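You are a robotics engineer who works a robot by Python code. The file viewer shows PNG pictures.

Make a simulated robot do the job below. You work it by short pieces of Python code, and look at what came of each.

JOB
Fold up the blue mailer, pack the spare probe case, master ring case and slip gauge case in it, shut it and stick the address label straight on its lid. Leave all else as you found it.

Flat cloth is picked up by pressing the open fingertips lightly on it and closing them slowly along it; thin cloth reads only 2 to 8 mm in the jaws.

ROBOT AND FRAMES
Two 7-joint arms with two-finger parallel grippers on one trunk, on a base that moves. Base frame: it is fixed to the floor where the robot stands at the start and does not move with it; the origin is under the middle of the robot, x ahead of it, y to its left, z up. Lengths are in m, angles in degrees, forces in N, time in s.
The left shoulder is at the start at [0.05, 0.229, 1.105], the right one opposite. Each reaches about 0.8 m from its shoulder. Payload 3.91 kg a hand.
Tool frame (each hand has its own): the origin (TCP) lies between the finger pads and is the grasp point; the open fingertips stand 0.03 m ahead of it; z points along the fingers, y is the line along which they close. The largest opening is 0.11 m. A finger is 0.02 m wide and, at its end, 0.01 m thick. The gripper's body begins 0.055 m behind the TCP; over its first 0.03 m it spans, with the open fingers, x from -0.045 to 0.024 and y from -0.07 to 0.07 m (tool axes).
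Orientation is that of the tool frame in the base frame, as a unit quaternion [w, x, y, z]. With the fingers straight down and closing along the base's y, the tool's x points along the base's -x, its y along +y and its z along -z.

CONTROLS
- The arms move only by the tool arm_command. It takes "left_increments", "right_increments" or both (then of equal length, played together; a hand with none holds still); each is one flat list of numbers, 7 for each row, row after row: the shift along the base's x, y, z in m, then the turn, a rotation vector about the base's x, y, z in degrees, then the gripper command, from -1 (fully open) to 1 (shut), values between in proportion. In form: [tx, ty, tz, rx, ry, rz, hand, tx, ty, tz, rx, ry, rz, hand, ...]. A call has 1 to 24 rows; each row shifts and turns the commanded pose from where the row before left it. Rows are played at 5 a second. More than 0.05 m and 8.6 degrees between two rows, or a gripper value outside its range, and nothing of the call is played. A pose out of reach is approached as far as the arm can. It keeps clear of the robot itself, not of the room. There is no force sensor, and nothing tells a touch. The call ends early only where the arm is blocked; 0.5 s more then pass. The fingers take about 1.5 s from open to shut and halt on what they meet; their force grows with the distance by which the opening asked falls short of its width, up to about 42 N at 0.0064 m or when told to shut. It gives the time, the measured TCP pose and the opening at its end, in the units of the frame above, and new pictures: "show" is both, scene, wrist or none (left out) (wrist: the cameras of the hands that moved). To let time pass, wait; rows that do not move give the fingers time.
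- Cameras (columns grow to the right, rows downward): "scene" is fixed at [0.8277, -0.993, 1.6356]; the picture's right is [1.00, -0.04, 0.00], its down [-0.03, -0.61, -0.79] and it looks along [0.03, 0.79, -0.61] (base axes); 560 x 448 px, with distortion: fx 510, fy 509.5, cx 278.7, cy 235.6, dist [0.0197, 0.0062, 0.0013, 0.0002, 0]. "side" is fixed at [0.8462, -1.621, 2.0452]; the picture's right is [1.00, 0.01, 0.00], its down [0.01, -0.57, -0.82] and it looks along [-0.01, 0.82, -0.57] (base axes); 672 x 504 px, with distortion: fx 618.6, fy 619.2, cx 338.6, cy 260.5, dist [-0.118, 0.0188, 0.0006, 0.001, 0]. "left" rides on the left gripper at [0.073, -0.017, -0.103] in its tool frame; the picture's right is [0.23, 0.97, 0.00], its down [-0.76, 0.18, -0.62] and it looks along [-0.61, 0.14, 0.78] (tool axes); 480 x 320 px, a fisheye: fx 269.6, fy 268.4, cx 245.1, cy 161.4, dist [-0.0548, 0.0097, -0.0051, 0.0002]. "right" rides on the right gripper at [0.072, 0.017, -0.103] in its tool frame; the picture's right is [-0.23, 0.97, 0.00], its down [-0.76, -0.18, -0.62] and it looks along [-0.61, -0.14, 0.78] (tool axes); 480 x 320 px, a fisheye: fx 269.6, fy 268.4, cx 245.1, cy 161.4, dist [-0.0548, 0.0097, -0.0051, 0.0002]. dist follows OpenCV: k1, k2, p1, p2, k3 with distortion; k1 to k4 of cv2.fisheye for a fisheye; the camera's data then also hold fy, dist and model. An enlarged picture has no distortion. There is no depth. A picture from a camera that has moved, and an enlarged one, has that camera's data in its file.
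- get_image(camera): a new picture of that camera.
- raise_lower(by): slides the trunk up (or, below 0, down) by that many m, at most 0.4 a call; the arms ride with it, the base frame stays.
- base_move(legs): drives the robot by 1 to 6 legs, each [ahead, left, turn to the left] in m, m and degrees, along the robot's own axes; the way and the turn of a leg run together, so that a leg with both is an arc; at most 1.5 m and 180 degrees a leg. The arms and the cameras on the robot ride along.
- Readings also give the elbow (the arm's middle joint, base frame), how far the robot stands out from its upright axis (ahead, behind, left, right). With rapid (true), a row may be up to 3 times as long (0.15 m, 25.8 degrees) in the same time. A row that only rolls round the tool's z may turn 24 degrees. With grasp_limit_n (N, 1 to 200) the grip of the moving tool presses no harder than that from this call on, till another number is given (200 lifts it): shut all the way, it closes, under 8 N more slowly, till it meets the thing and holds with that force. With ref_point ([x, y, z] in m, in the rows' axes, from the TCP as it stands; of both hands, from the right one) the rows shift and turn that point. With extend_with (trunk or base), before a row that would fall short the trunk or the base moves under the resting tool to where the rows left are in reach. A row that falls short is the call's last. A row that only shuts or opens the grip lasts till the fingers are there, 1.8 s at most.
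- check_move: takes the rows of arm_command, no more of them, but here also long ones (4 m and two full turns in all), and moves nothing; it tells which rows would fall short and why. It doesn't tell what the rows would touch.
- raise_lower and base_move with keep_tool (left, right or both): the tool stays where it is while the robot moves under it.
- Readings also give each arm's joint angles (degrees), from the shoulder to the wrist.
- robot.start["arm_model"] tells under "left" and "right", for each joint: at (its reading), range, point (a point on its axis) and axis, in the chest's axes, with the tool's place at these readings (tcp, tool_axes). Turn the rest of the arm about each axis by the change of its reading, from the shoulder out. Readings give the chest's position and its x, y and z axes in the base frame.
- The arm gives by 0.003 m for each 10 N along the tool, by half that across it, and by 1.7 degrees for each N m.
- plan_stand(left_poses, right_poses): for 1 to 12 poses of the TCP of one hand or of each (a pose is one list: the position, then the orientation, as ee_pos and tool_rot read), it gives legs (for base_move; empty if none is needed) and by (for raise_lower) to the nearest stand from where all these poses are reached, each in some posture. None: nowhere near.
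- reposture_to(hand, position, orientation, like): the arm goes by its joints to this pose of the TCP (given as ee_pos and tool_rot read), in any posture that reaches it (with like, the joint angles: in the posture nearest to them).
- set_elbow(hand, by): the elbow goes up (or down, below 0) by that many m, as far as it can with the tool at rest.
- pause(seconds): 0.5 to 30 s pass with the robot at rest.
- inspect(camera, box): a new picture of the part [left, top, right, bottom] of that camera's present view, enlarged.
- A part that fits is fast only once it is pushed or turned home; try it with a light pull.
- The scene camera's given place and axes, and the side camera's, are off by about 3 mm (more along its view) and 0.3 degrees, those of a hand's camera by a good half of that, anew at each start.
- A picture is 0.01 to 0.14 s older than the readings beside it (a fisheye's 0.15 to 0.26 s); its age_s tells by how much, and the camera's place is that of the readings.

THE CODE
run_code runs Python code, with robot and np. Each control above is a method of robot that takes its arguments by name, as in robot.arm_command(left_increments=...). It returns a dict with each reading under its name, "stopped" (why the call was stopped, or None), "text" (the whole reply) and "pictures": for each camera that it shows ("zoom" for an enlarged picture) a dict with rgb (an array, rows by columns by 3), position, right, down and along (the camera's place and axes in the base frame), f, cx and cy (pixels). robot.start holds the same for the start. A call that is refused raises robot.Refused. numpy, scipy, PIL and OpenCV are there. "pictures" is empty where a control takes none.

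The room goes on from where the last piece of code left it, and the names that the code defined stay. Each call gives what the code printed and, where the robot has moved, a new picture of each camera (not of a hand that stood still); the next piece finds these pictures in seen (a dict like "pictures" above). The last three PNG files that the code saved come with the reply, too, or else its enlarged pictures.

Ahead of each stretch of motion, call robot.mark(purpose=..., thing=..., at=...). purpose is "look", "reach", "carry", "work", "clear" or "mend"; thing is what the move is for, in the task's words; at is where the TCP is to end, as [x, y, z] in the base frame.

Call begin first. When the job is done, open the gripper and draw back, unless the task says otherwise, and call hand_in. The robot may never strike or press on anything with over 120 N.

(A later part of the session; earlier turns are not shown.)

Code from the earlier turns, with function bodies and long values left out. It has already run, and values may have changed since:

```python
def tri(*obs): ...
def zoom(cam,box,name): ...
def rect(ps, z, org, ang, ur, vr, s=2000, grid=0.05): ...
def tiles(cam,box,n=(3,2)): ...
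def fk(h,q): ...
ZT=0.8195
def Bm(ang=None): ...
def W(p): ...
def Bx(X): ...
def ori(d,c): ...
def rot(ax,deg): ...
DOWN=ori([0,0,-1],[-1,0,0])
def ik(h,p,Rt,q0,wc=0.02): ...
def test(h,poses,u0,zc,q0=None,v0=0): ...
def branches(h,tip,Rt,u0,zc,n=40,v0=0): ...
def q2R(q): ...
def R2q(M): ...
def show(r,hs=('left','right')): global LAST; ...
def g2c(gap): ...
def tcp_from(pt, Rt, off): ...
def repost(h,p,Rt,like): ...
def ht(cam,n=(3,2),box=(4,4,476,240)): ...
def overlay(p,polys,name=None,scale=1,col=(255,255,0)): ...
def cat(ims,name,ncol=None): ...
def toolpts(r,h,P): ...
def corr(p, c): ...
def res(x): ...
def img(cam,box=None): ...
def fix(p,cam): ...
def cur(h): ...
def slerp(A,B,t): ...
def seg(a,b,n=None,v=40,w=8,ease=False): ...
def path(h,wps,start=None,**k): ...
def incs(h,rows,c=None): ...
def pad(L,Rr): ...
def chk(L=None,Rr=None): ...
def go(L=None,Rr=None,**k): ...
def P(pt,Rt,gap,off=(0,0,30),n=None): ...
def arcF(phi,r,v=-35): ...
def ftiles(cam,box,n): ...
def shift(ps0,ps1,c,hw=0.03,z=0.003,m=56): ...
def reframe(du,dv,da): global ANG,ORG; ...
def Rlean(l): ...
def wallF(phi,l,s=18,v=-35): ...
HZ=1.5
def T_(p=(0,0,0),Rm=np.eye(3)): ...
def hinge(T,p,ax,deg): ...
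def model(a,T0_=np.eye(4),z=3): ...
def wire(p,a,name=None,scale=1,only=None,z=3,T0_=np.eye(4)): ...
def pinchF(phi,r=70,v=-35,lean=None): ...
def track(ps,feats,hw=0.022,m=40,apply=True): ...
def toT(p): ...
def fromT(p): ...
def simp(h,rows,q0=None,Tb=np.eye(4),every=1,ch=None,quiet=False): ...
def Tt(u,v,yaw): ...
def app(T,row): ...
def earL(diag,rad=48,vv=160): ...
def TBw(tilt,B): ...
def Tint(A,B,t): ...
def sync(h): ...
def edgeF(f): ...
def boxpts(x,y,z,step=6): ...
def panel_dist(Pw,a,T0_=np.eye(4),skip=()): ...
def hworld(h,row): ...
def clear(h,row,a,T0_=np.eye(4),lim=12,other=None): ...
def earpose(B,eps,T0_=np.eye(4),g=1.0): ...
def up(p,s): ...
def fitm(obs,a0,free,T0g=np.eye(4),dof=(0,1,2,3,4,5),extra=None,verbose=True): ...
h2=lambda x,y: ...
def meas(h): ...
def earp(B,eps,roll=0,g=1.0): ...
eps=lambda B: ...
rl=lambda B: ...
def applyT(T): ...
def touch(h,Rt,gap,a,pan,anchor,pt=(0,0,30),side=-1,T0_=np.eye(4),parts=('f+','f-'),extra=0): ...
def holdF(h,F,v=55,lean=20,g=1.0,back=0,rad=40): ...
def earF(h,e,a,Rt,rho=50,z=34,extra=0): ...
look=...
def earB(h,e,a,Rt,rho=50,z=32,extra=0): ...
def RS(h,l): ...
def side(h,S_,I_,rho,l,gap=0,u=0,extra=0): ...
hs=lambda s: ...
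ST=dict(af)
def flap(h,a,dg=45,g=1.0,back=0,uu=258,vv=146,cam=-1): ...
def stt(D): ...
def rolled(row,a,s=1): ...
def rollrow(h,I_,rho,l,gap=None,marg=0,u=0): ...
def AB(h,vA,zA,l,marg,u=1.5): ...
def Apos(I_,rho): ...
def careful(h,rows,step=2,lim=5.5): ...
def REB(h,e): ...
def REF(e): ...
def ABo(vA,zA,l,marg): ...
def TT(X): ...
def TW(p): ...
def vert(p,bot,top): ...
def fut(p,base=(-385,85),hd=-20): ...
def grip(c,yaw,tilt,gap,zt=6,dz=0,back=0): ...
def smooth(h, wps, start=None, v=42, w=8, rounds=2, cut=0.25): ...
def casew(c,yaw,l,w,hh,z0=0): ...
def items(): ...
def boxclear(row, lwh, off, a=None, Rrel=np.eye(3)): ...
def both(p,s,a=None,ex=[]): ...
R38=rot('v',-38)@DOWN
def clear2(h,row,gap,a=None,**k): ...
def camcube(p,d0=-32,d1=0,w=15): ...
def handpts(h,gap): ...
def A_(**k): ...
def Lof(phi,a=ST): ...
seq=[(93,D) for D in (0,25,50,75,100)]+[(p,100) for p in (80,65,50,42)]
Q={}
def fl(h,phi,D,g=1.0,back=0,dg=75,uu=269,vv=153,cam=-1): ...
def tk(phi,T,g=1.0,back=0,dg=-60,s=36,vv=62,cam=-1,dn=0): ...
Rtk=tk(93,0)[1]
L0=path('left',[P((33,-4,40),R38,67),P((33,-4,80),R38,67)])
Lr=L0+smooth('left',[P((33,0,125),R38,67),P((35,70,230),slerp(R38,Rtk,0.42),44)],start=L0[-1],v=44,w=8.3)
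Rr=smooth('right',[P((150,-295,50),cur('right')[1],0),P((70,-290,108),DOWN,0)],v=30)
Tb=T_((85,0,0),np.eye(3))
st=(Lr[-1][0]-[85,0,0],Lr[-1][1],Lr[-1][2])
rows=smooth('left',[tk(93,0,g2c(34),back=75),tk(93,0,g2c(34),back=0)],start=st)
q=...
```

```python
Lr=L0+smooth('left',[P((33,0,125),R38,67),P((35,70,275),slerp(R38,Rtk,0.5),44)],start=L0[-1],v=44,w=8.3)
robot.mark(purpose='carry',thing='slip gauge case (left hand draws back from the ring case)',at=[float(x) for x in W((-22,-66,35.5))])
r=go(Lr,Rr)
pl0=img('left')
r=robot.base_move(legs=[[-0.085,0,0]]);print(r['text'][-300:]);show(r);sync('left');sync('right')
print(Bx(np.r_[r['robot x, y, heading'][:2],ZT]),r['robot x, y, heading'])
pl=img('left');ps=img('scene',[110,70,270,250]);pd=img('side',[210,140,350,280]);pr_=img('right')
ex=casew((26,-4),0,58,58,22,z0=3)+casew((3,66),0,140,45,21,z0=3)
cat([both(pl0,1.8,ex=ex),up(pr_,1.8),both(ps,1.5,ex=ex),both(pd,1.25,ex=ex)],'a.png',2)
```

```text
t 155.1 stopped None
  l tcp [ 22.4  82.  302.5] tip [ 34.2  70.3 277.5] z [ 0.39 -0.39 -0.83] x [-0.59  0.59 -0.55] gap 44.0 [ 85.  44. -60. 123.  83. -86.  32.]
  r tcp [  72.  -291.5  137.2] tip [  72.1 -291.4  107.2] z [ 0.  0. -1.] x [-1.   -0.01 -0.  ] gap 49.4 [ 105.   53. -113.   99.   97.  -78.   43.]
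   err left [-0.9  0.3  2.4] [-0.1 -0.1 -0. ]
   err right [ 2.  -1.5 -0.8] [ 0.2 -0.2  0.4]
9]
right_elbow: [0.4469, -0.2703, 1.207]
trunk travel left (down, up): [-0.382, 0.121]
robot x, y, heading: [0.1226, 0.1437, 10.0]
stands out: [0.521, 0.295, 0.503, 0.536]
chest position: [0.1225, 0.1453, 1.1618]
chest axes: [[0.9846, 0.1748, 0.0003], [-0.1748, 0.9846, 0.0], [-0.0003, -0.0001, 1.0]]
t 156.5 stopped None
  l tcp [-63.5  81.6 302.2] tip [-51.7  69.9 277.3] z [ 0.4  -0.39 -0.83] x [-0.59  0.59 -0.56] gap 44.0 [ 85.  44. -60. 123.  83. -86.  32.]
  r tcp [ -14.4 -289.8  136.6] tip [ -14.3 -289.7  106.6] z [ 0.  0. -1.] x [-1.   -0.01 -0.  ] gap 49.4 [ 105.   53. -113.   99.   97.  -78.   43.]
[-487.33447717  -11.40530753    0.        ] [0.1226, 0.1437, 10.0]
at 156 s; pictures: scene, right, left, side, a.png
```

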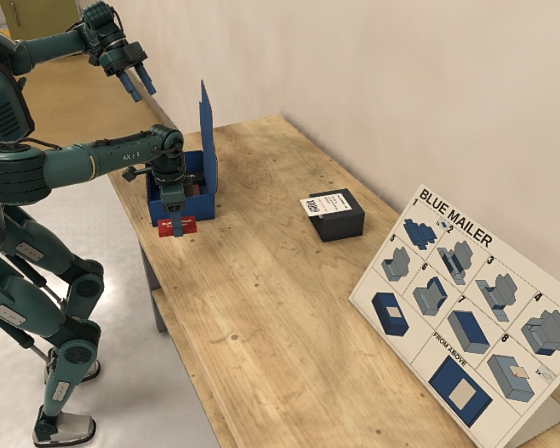

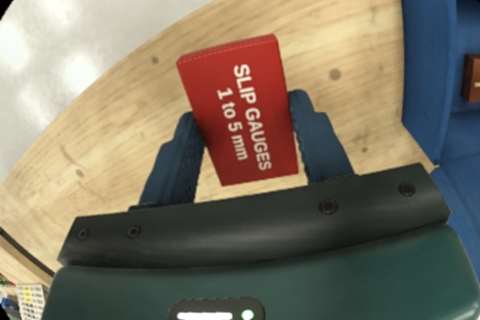

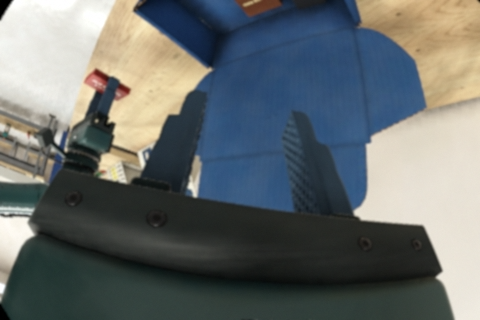

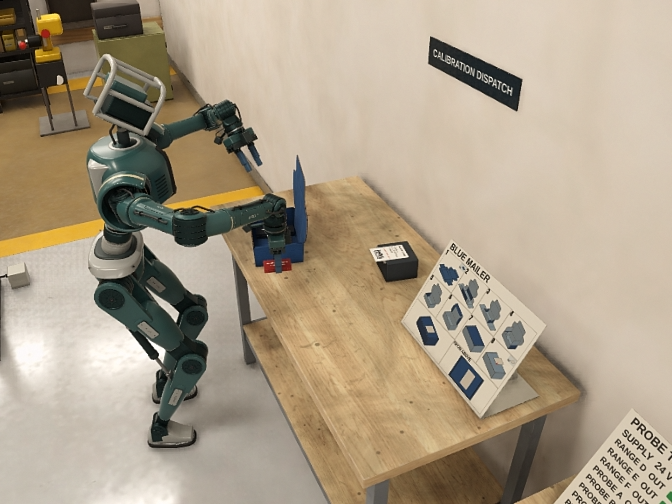

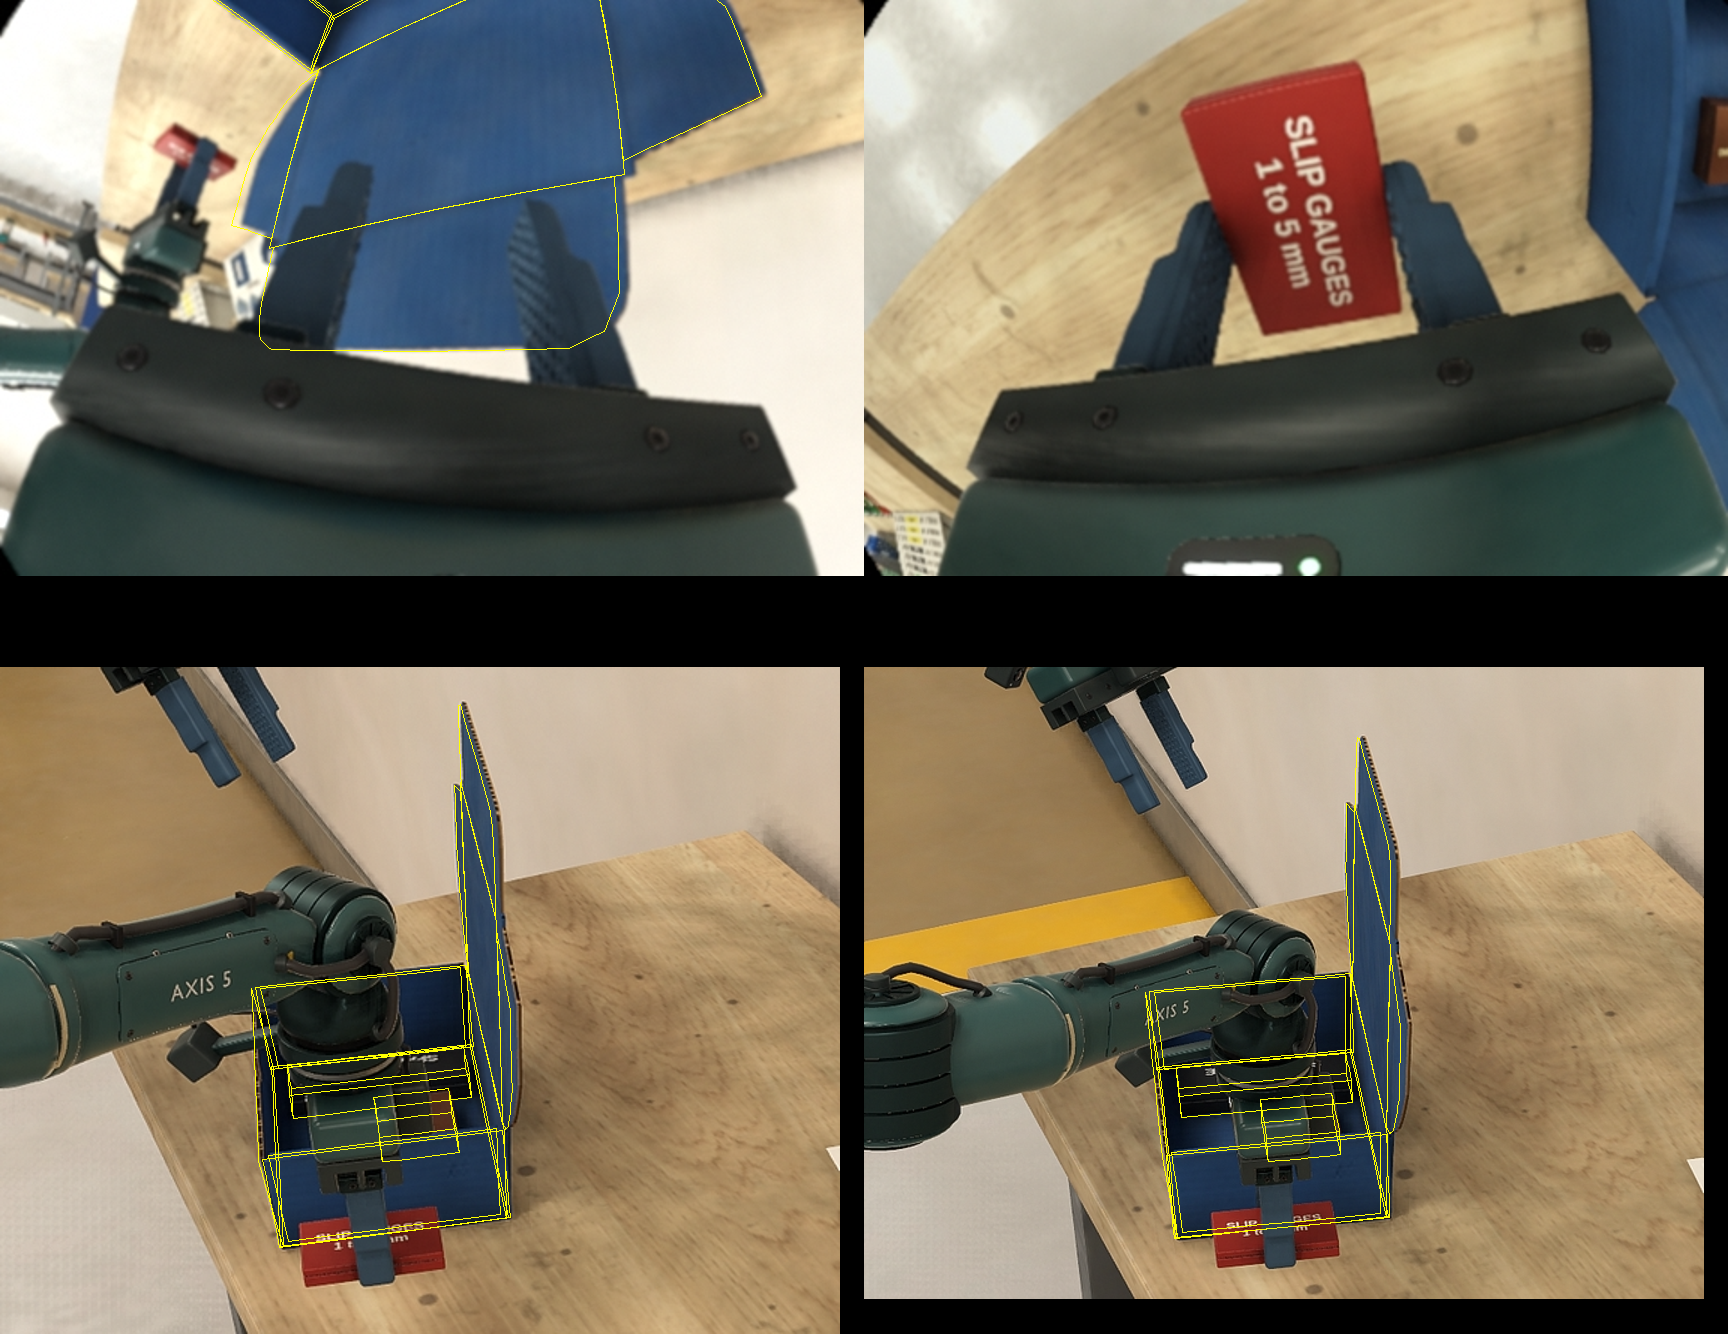

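```python
Rr=smooth('right',[P((-22,-90,110),DOWN,0),P((-22,-65,92),DOWN,0)],v=32)
Lr=smooth('left',[tk(93,0,g2c(36),back=95,dn=25),tk(93,0,g2c(36),back=62)],v=34)
for i,row in enumerate(Lr): print(i,np.round(row[0]),clear('left',row,ST,lim=25,other=Rr[min(i,len(Rr)-1)]))
for i,row in enumerate(Rr): print(i,np.round(row[0]),clear2('right',row,50,lim=20))
assert 'every row' in chk(Lr,Rr)['text']
r=go(Lr,Rr)
pl=img('left');ps=img('scene',[110,50,270,250]);pd=img('side',[210,120,350,280]);pr_=img('right')
cat([both(pl,1.8,ex=ex),both(pr_,1.8,ex=ex),both(ps,1.5,ex=ex),both(pd,1.25,ex=ex)],'a.png',2)
```

```text
0 [-41.  89. 315.] ['hands 246']
1 [-18.  96. 328.] ['hands 229']
2 [  5. 102. 340.] ['hands 215']
3 [ 28. 109. 353.] ['hands 202']
4 [ 52. 115. 364.] ['hands 192']
5 [ 79. 118. 369.] ['hands 179']
6 [100. 108. 351.] ['f+-T 25', 'f--T 25', 'hands 152']
0 [ -16. -261.  137.] []
1 [ -17. -233.  138.] []
2 [ -18. -204.  138.] []
3 [ -19. -175.  139.] []
4 [ -20. -147.  138.] []
5 [ -21. -118.  138.] []
6 [-22. -90. 135.] []
7 [-22. -65. 122.] []
check 8 rows: every row is in reach
t 158.5 stopped None
  l tcp [ 99.  109.3 349.2] tip [ 97.6  94.3 323.2] z [-0.05 -0.5  -0.87] x [-0.03  0.87 -0.5 ] gap 37.3 [  95.   20.  -58.   50.  100. -104.  -52.]
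  r tcp [-21.9 -65.  122.5] tip [-21.8 -64.9  92.5] z [ 0.  0. -1.] x [-1.  0. -0.] gap 49.4 [  99.   20. -108.   92.   98.  -75.   70.]
   err left [-1.   1.3 -1.8] [0.2 0.1 0.1]
   err right [0.1 0.  0.5] [ 0.1 -0.2 -0.2]
at 158 s; pictures: scene, right, left, side, a.png
```

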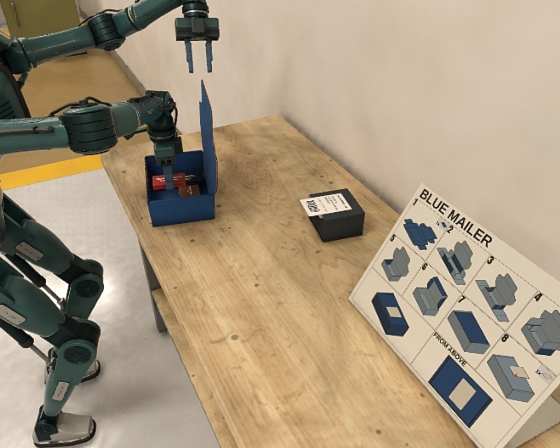

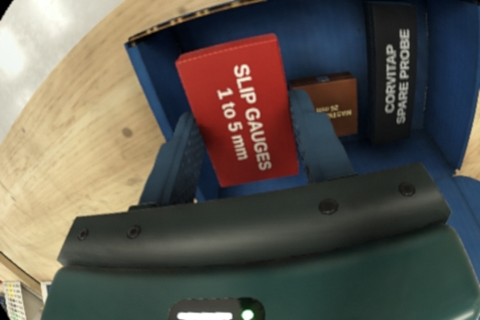

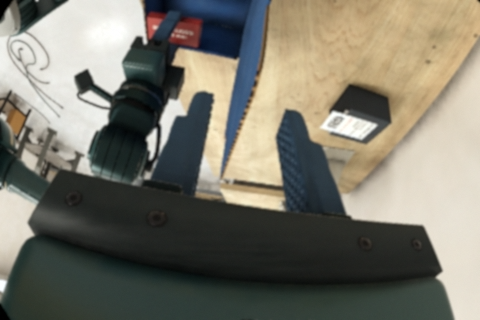

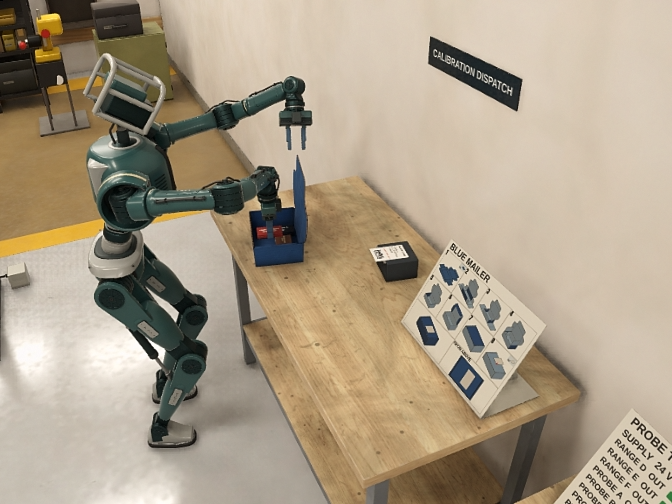

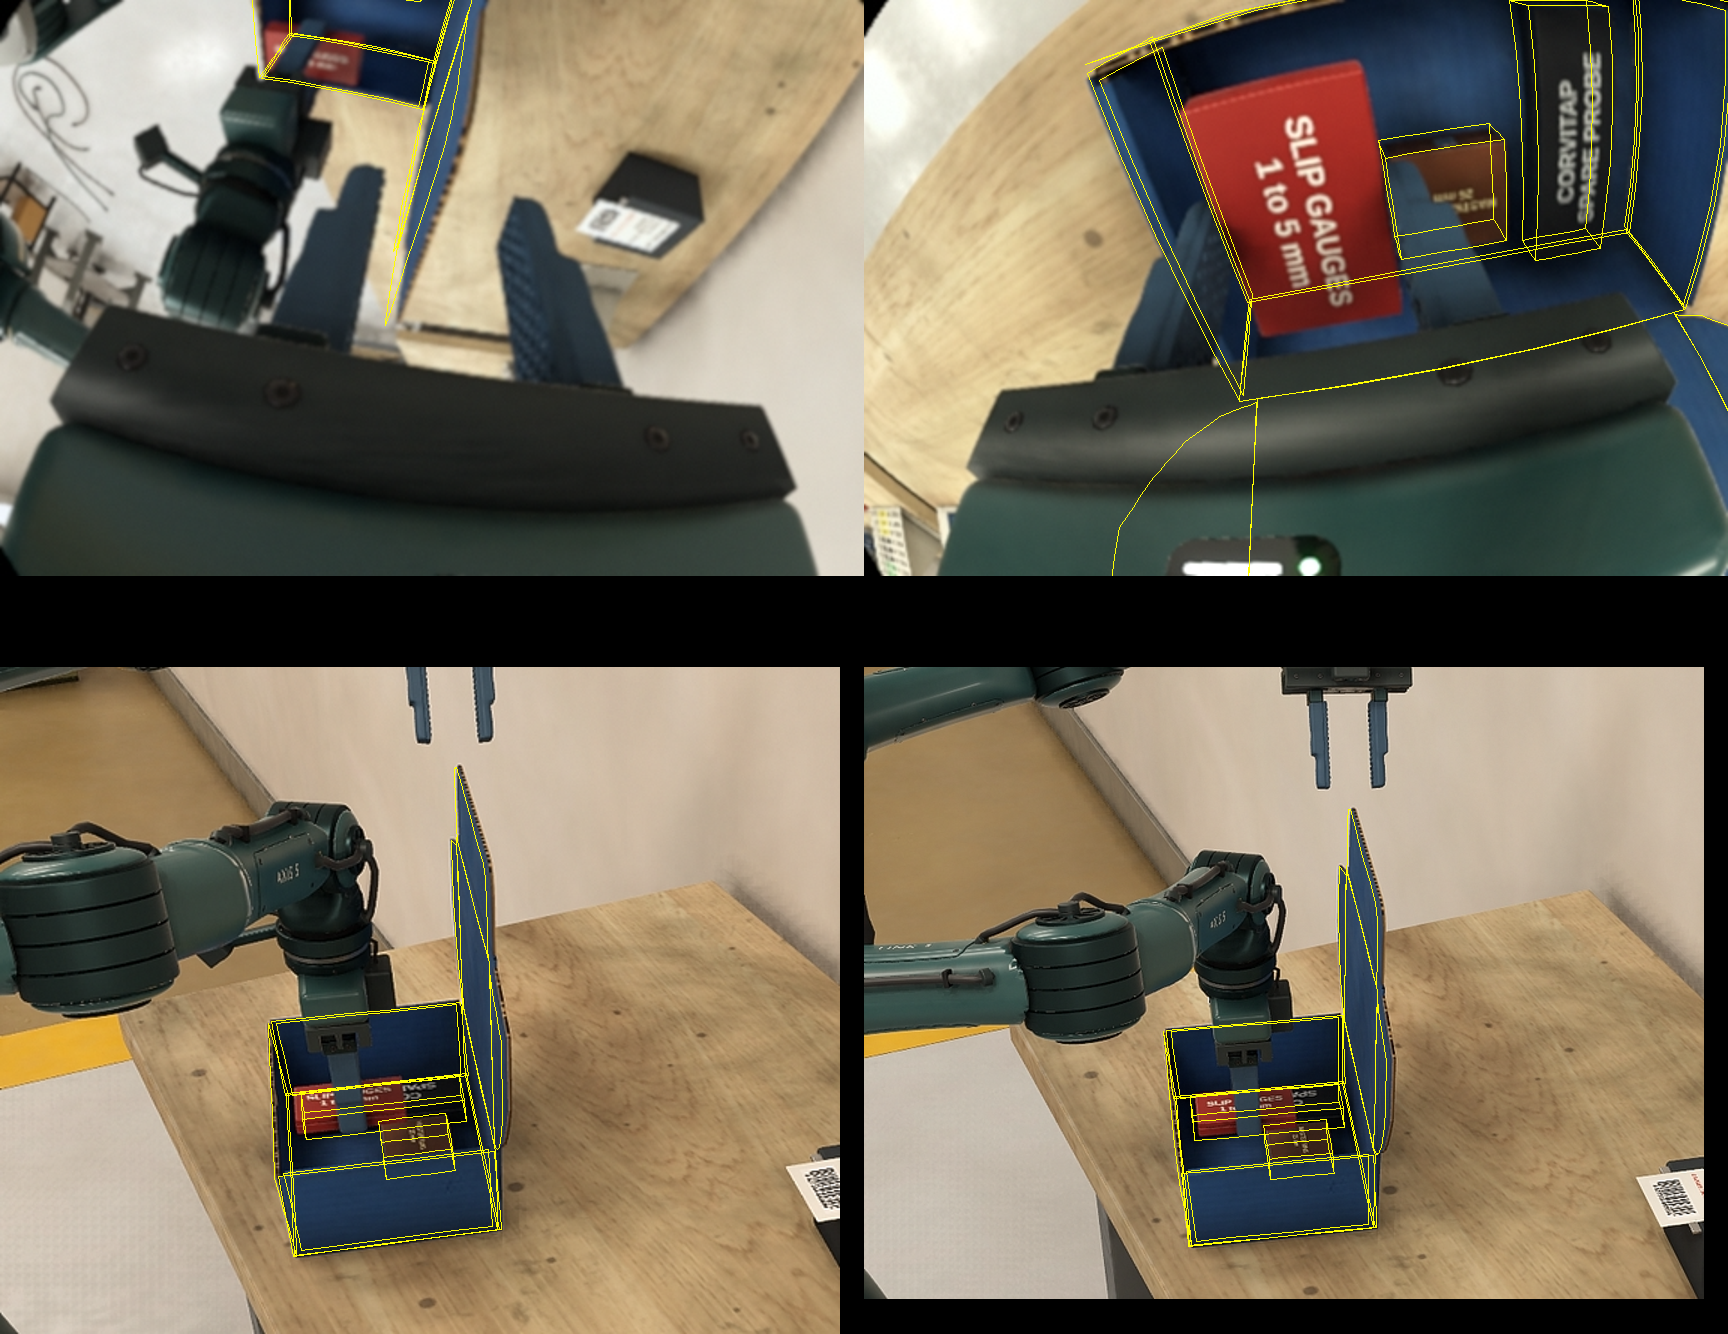

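```python
Rr=path('right',[P((-22,-65,56),DOWN,0),P((-22,-65,26),DOWN,0),P((-22,-65,10),DOWN,0),P((-22,-65,4.7),DOWN,0)])
Lr=path('left',[tk(93,0,g2c(32),back=30),tk(93,0,g2c(24),back=0)],v=16)
print(len(Rr),len(Lr))
r=go(Lr+[Lr[-1]]*2,Rr+[Rr[-1],P((-22,-65,4.7),DOWN,57)])
pl=img('left');pr_=img('right');ps=img('scene',[110,50,270,250])
cat([both(pl,1.8),up(pr_,1.8),both(ps,1.5)],'a.png',2)
```

```text
4 4
t 160.0 stopped None
  l tcp [ 97.7  77.5 296.5] tip [ 96.3  62.5 270.5] z [-0.05 -0.5  -0.87] x [-0.03  0.87 -0.5 ] gap 23.9 [ 88.  20. -59.  57.  97. -98. -49.]
  r tcp [-21.3 -64.7  35.5] tip [-21.3 -64.7   5.5] z [ 0. -0. -1.] x [-1.  0. -0.] gap 57.2 [  91.   18. -113.   88.   91.  -67.   70.]
   err left [ 0.5  0.5 -0.9] [ 0.1  0.1 -0. ]
   err right [0.7 0.3 0.8] [-0.  -0.1 -0.1]
at 160 s; pictures: scene, right, left, side, a.png
```

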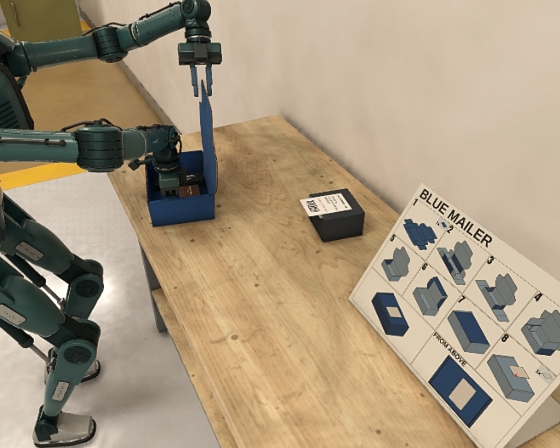

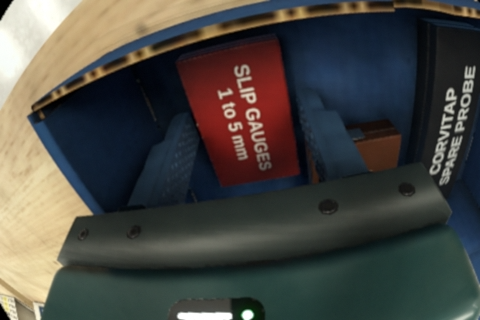

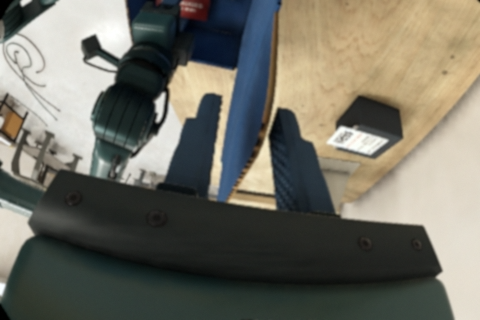

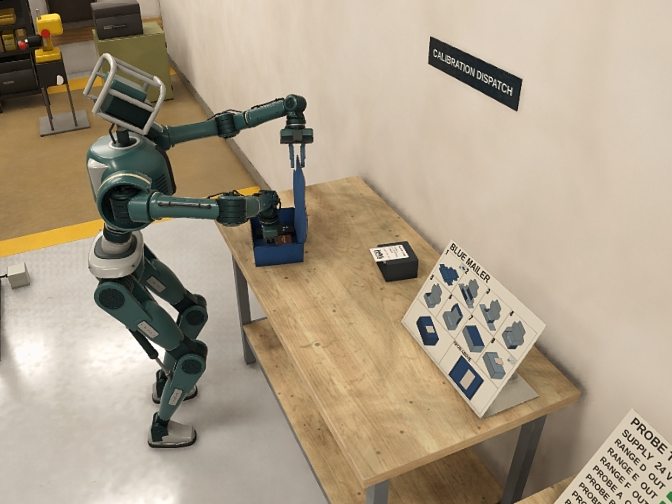

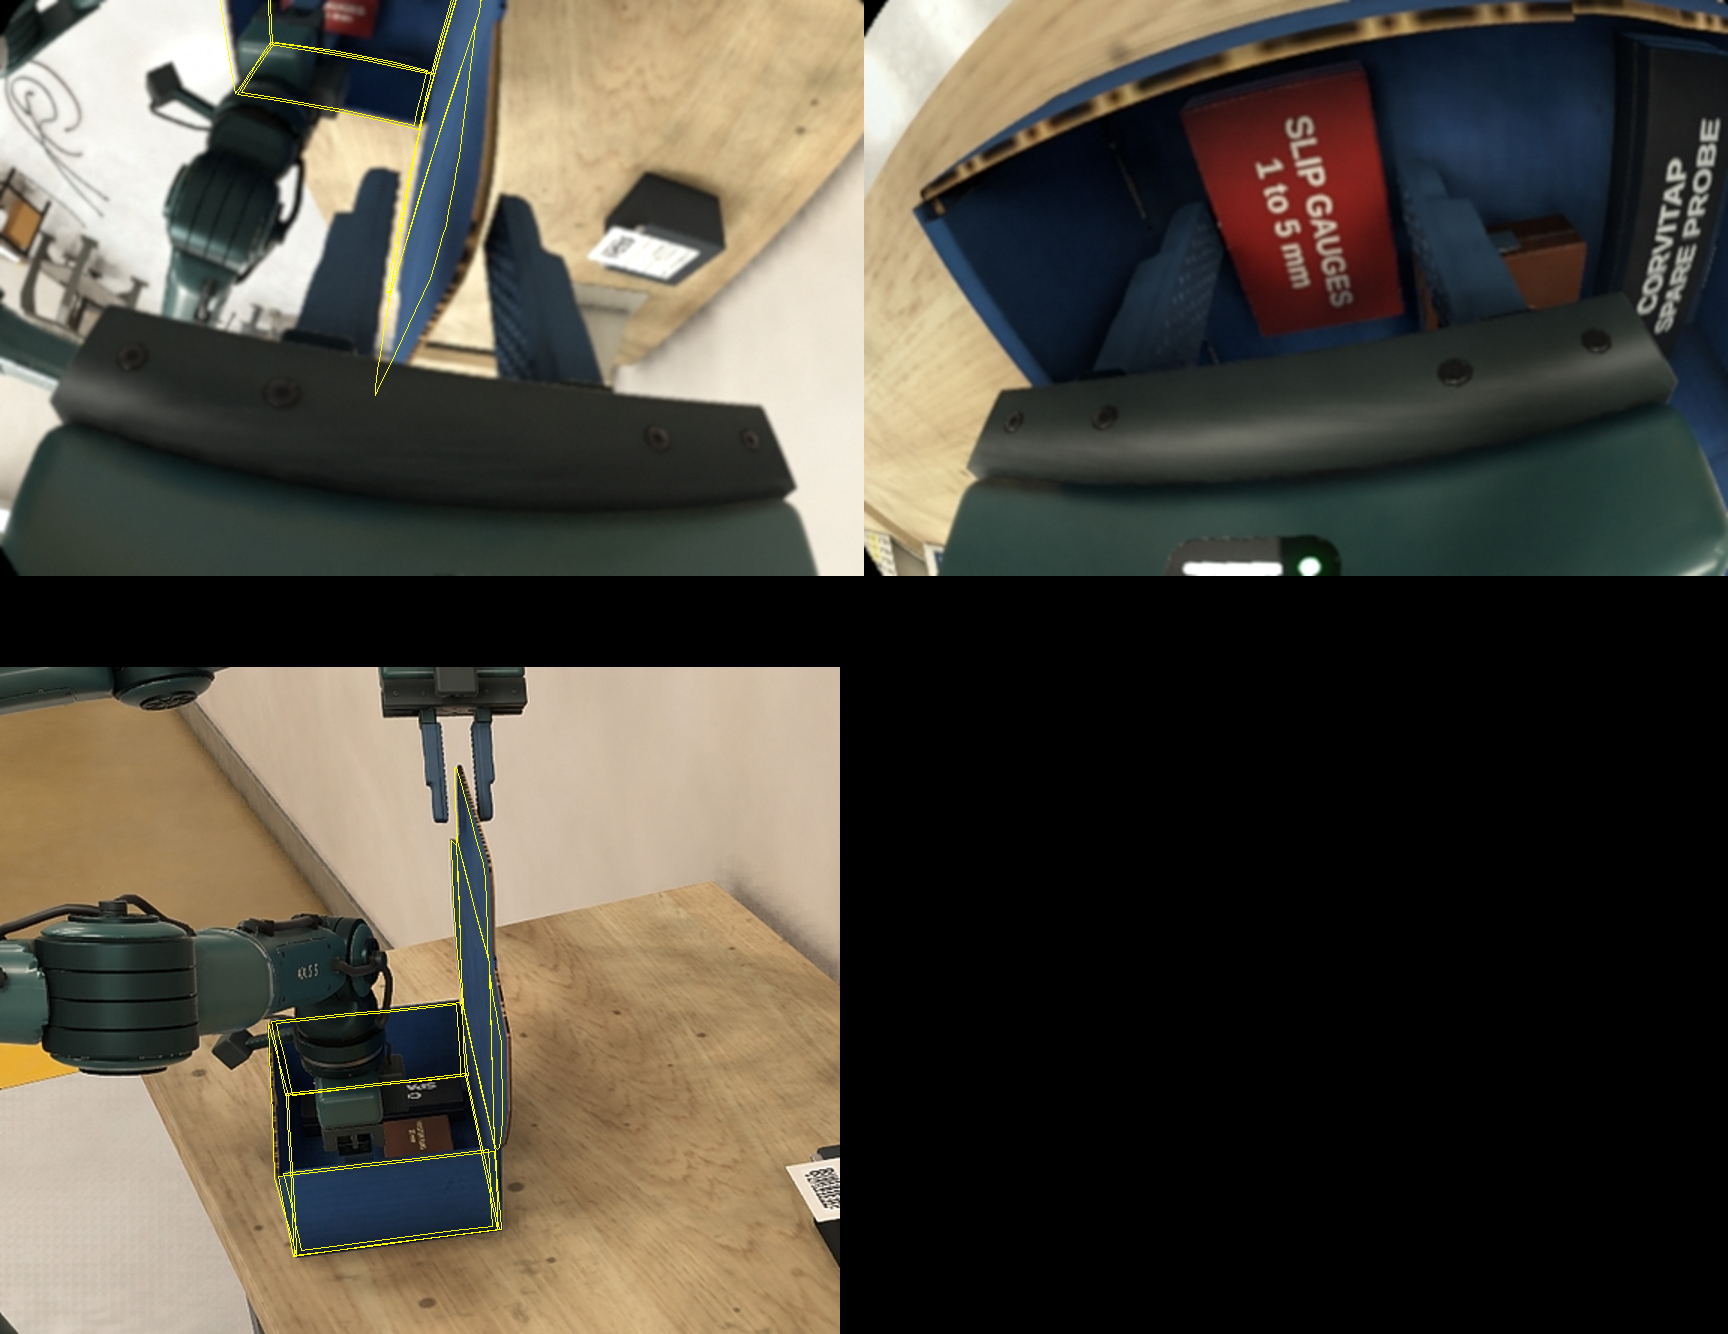

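```python
def fl(h,phi,D,g=1.0,back=0,dg=50,uu=266,vv=160,cam=-1): return flap(h,A_(L=Lof(phi),Dl=D,Dr=D),dg=dg,g=g,back=back,uu=uu,vv=vv,cam=cam)
Rf=fl('right',93,0)[1]
R0=path('right',[P((-22,-65,32),DOWN,57),P((-22,-65,72),DOWN,57)])
Rr=R0+smooth('right',[P((-22,-70,125),DOWN,57),P((-5,-215,175),slerp(DOWN,Rf,0.5),44),fl('right',93,0,g2c(36),back=72),fl('right',93,0,g2c(36),back=52)],start=R0[-1],v=40,w=8.2)
Ts=[0]*5+list(np.linspace(0,90,13)[1:])
Lr=[tk(93,T) for T in Ts]
print(len(Lr),len(Rr))
for i in range(max(len(Lr),len(Rr))):
    T=Ts[min(i,len(Ts)-1)];rr=Rr[min(i,len(Rr)-1)]
    print(i,round(T),np.round(rr[0]),clear('right',rr,A_(T=T),lim=25,other=Lr[min(i,len(Lr)-1)]))
simp('right',Rr,every=4);simp('left',Lr,every=4)
rc=chk(Lr,Rr)
```

```text
17 15
0 0 [-22. -65.  62.] ['f--EFr 9', 'f--EBr 23', 'f--Sr 12', 'f--Ir 5', 'hands 114']
1 0 [-22. -65. 102.] ['f--EFr 18', 'f--Sr 21', 'f--Ir 14', 'hands 114']
2 0 [-22. -73. 140.] ['hands 104']
3 0 [-19. -99. 161.] ['hands 126']
4 0 [ -17. -126.  172.] ['hands 153']
5 8 [ -15. -152.  180.] ['hands 177']
6 15 [ -11. -175.  189.] ['hands 200']
7 22 [  -5. -195.  197.] ['hands 221']
8 30 [   5. -209.  206.] ['hands 238']
9 38 [  16. -219.  216.] ['hands 251']
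10 45 [  30. -225.  225.] ['hands 252']
11 52 [  48. -226.  236.] ['hands 249']
12 60 [  65. -225.  246.] ['hands 248']
13 68 [  83. -224.  254.] ['hands 248']
14 75 [  95. -213.  248.] ['hands 240']
15 82 [  95. -213.  248.] ['hands 239']
16 90 [  95. -213.  248.] ['hands 239']
  0 e 0 0 [  92.   19. -110.   90.   92.  -71.   70.] elbow [-139. -324.  349.]
  4 e 0 0 [  99.   36. -100.  102.   96.  -77.   49.] elbow [-180. -408.  386.]
  8 e 0 0 [ 95.  54. -90. 100. 103. -73.   0.] elbow [-241. -478.  363.]
  12 e 0 0 [ 90.  47. -79.  75. 117. -82. -47.] elbow [-213. -453.  349.]
  14 e 0 0 [ 88.  38. -76.  59. 120. -88. -66.] elbow [-183. -416.  342.]
  0 e 0 0 [ 89.  20. -62.  57. 100. -97. -49.] elbow [-138.  309.  352.]
  4 e 0 0 [ 93.  22. -71.  57. 107. -93. -50.] elbow [-141.  315.  368.]
  8 e 0 0 [ 89.  40. -72.  96.  88. -68. -41.] elbow [-183.  400.  349.]
  12 e 0 0 [ 78.  49. -73. 119.  47. -51. -26.] elbow [-221.  440.  306.]
  16 e 0 0 [ 51.  49. -66. 124. -11. -39. -14.] elbow [-262.  442.  217.]
check 17 rows: every row is in reach
at 160 s; pictures: scene, side
```

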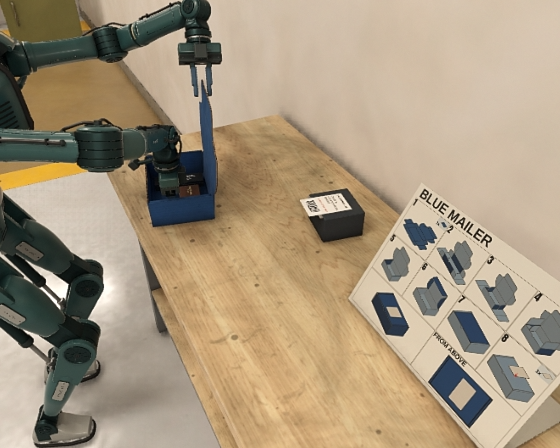

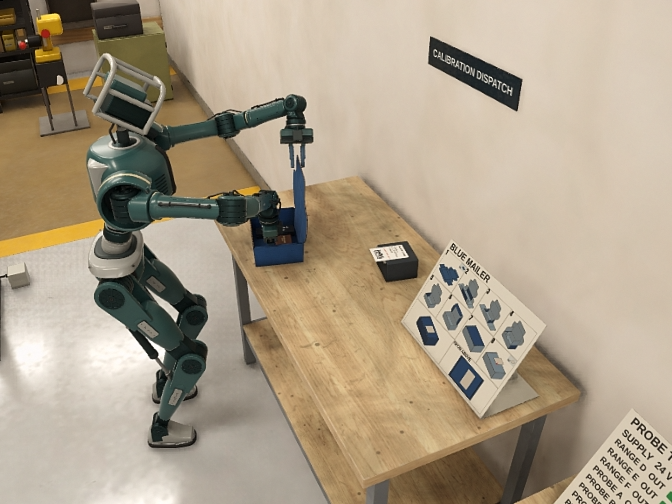

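```python
robot.mark(purpose='work',thing='tuck flap of the blue mailer (right hand draws back from the slip gauge case)',at=[float(x) for x in W(Lr[-1][0])])
r=go(Lr,Rr,grasp_limit_n=200)
ST['T']=90
look(ST,sb=(110,60,280,240),db=(210,130,360,280))
```

```text
t 164.5 stopped None
  l tcp [ 32.3  76.9 240.5] tip [ 58.3  62.  239. ] z [ 0.87 -0.5  -0.05] x [ 0.5   0.87 -0.03] gap 1.9 [ 46.  47. -58. 124.  -6. -39. -22.]
  r tcp [  95.3 -213.   249.7] tip [  94.2 -193.8  226.7] z [-0.04  0.64 -0.77] x [-0.04 -0.77 -0.64] gap 36.7 [ 93.  38. -84.  59. 126. -85. -68.]
   err left [ 0.2 -0.1  1.8] [0.  0.2 0.1]
   err right [ 0.7 -0.3  1.4] [-0.1 -0.1 -0.2]
at 164 s; pictures: scene, right, left, side, a.png
```

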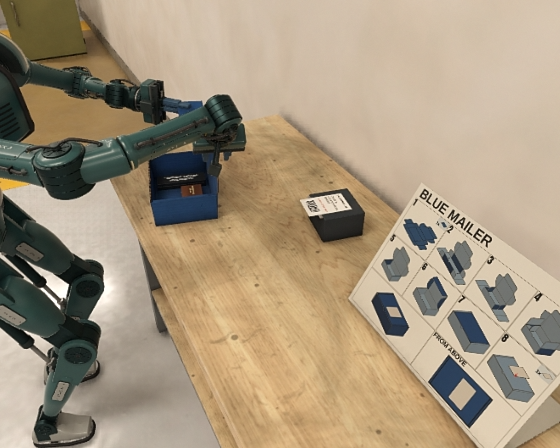

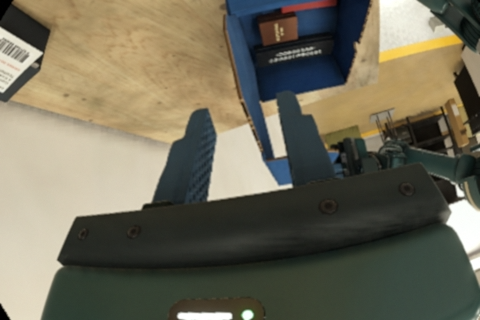

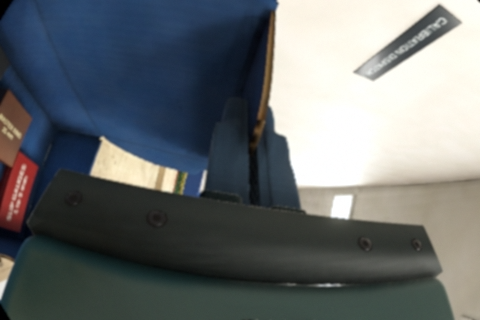

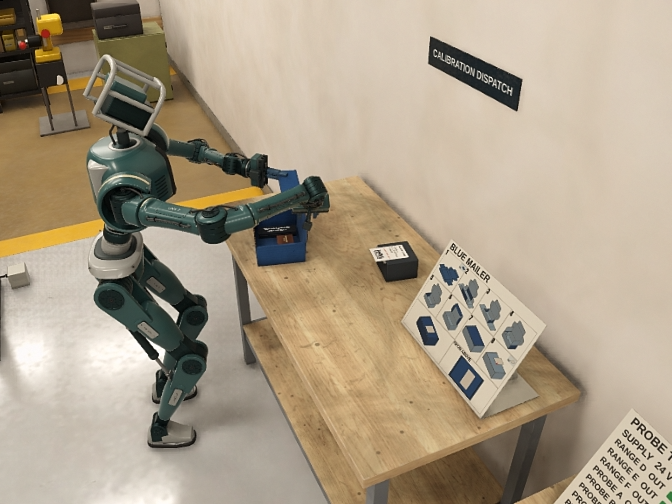

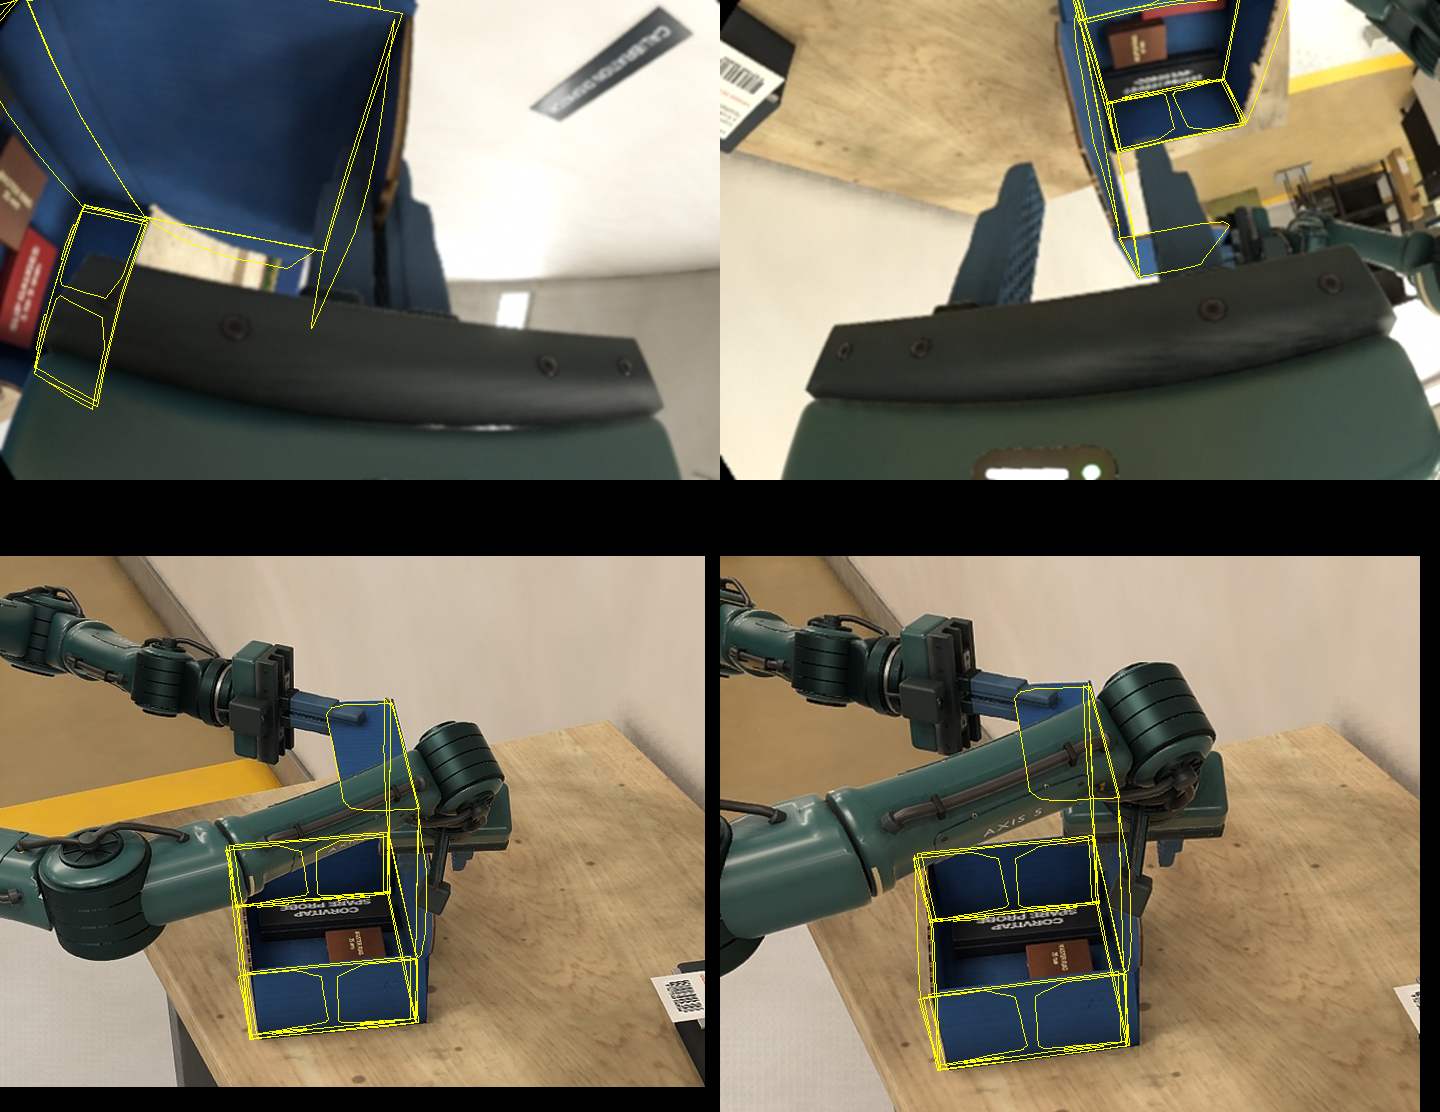

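```python
f1=img('scene',[135,140,235,235]);f2=img('side',[240,200,320,275]);f3=img('right',[200,0,400,200]);f4=img('left',[0,0,300,240])
cat([up(f1,1.5),up(f2,1.25),up(f3,1.75),up(f4,1.75)],'a.png',2)
print([f['rgb'].shape for f in(f1,f2,f3,f4)])
```

```text
[(445, 560, 3), (506, 672, 3), (480, 480, 3), (480, 480, 3)]
at 164 s; pictures: a.png
```

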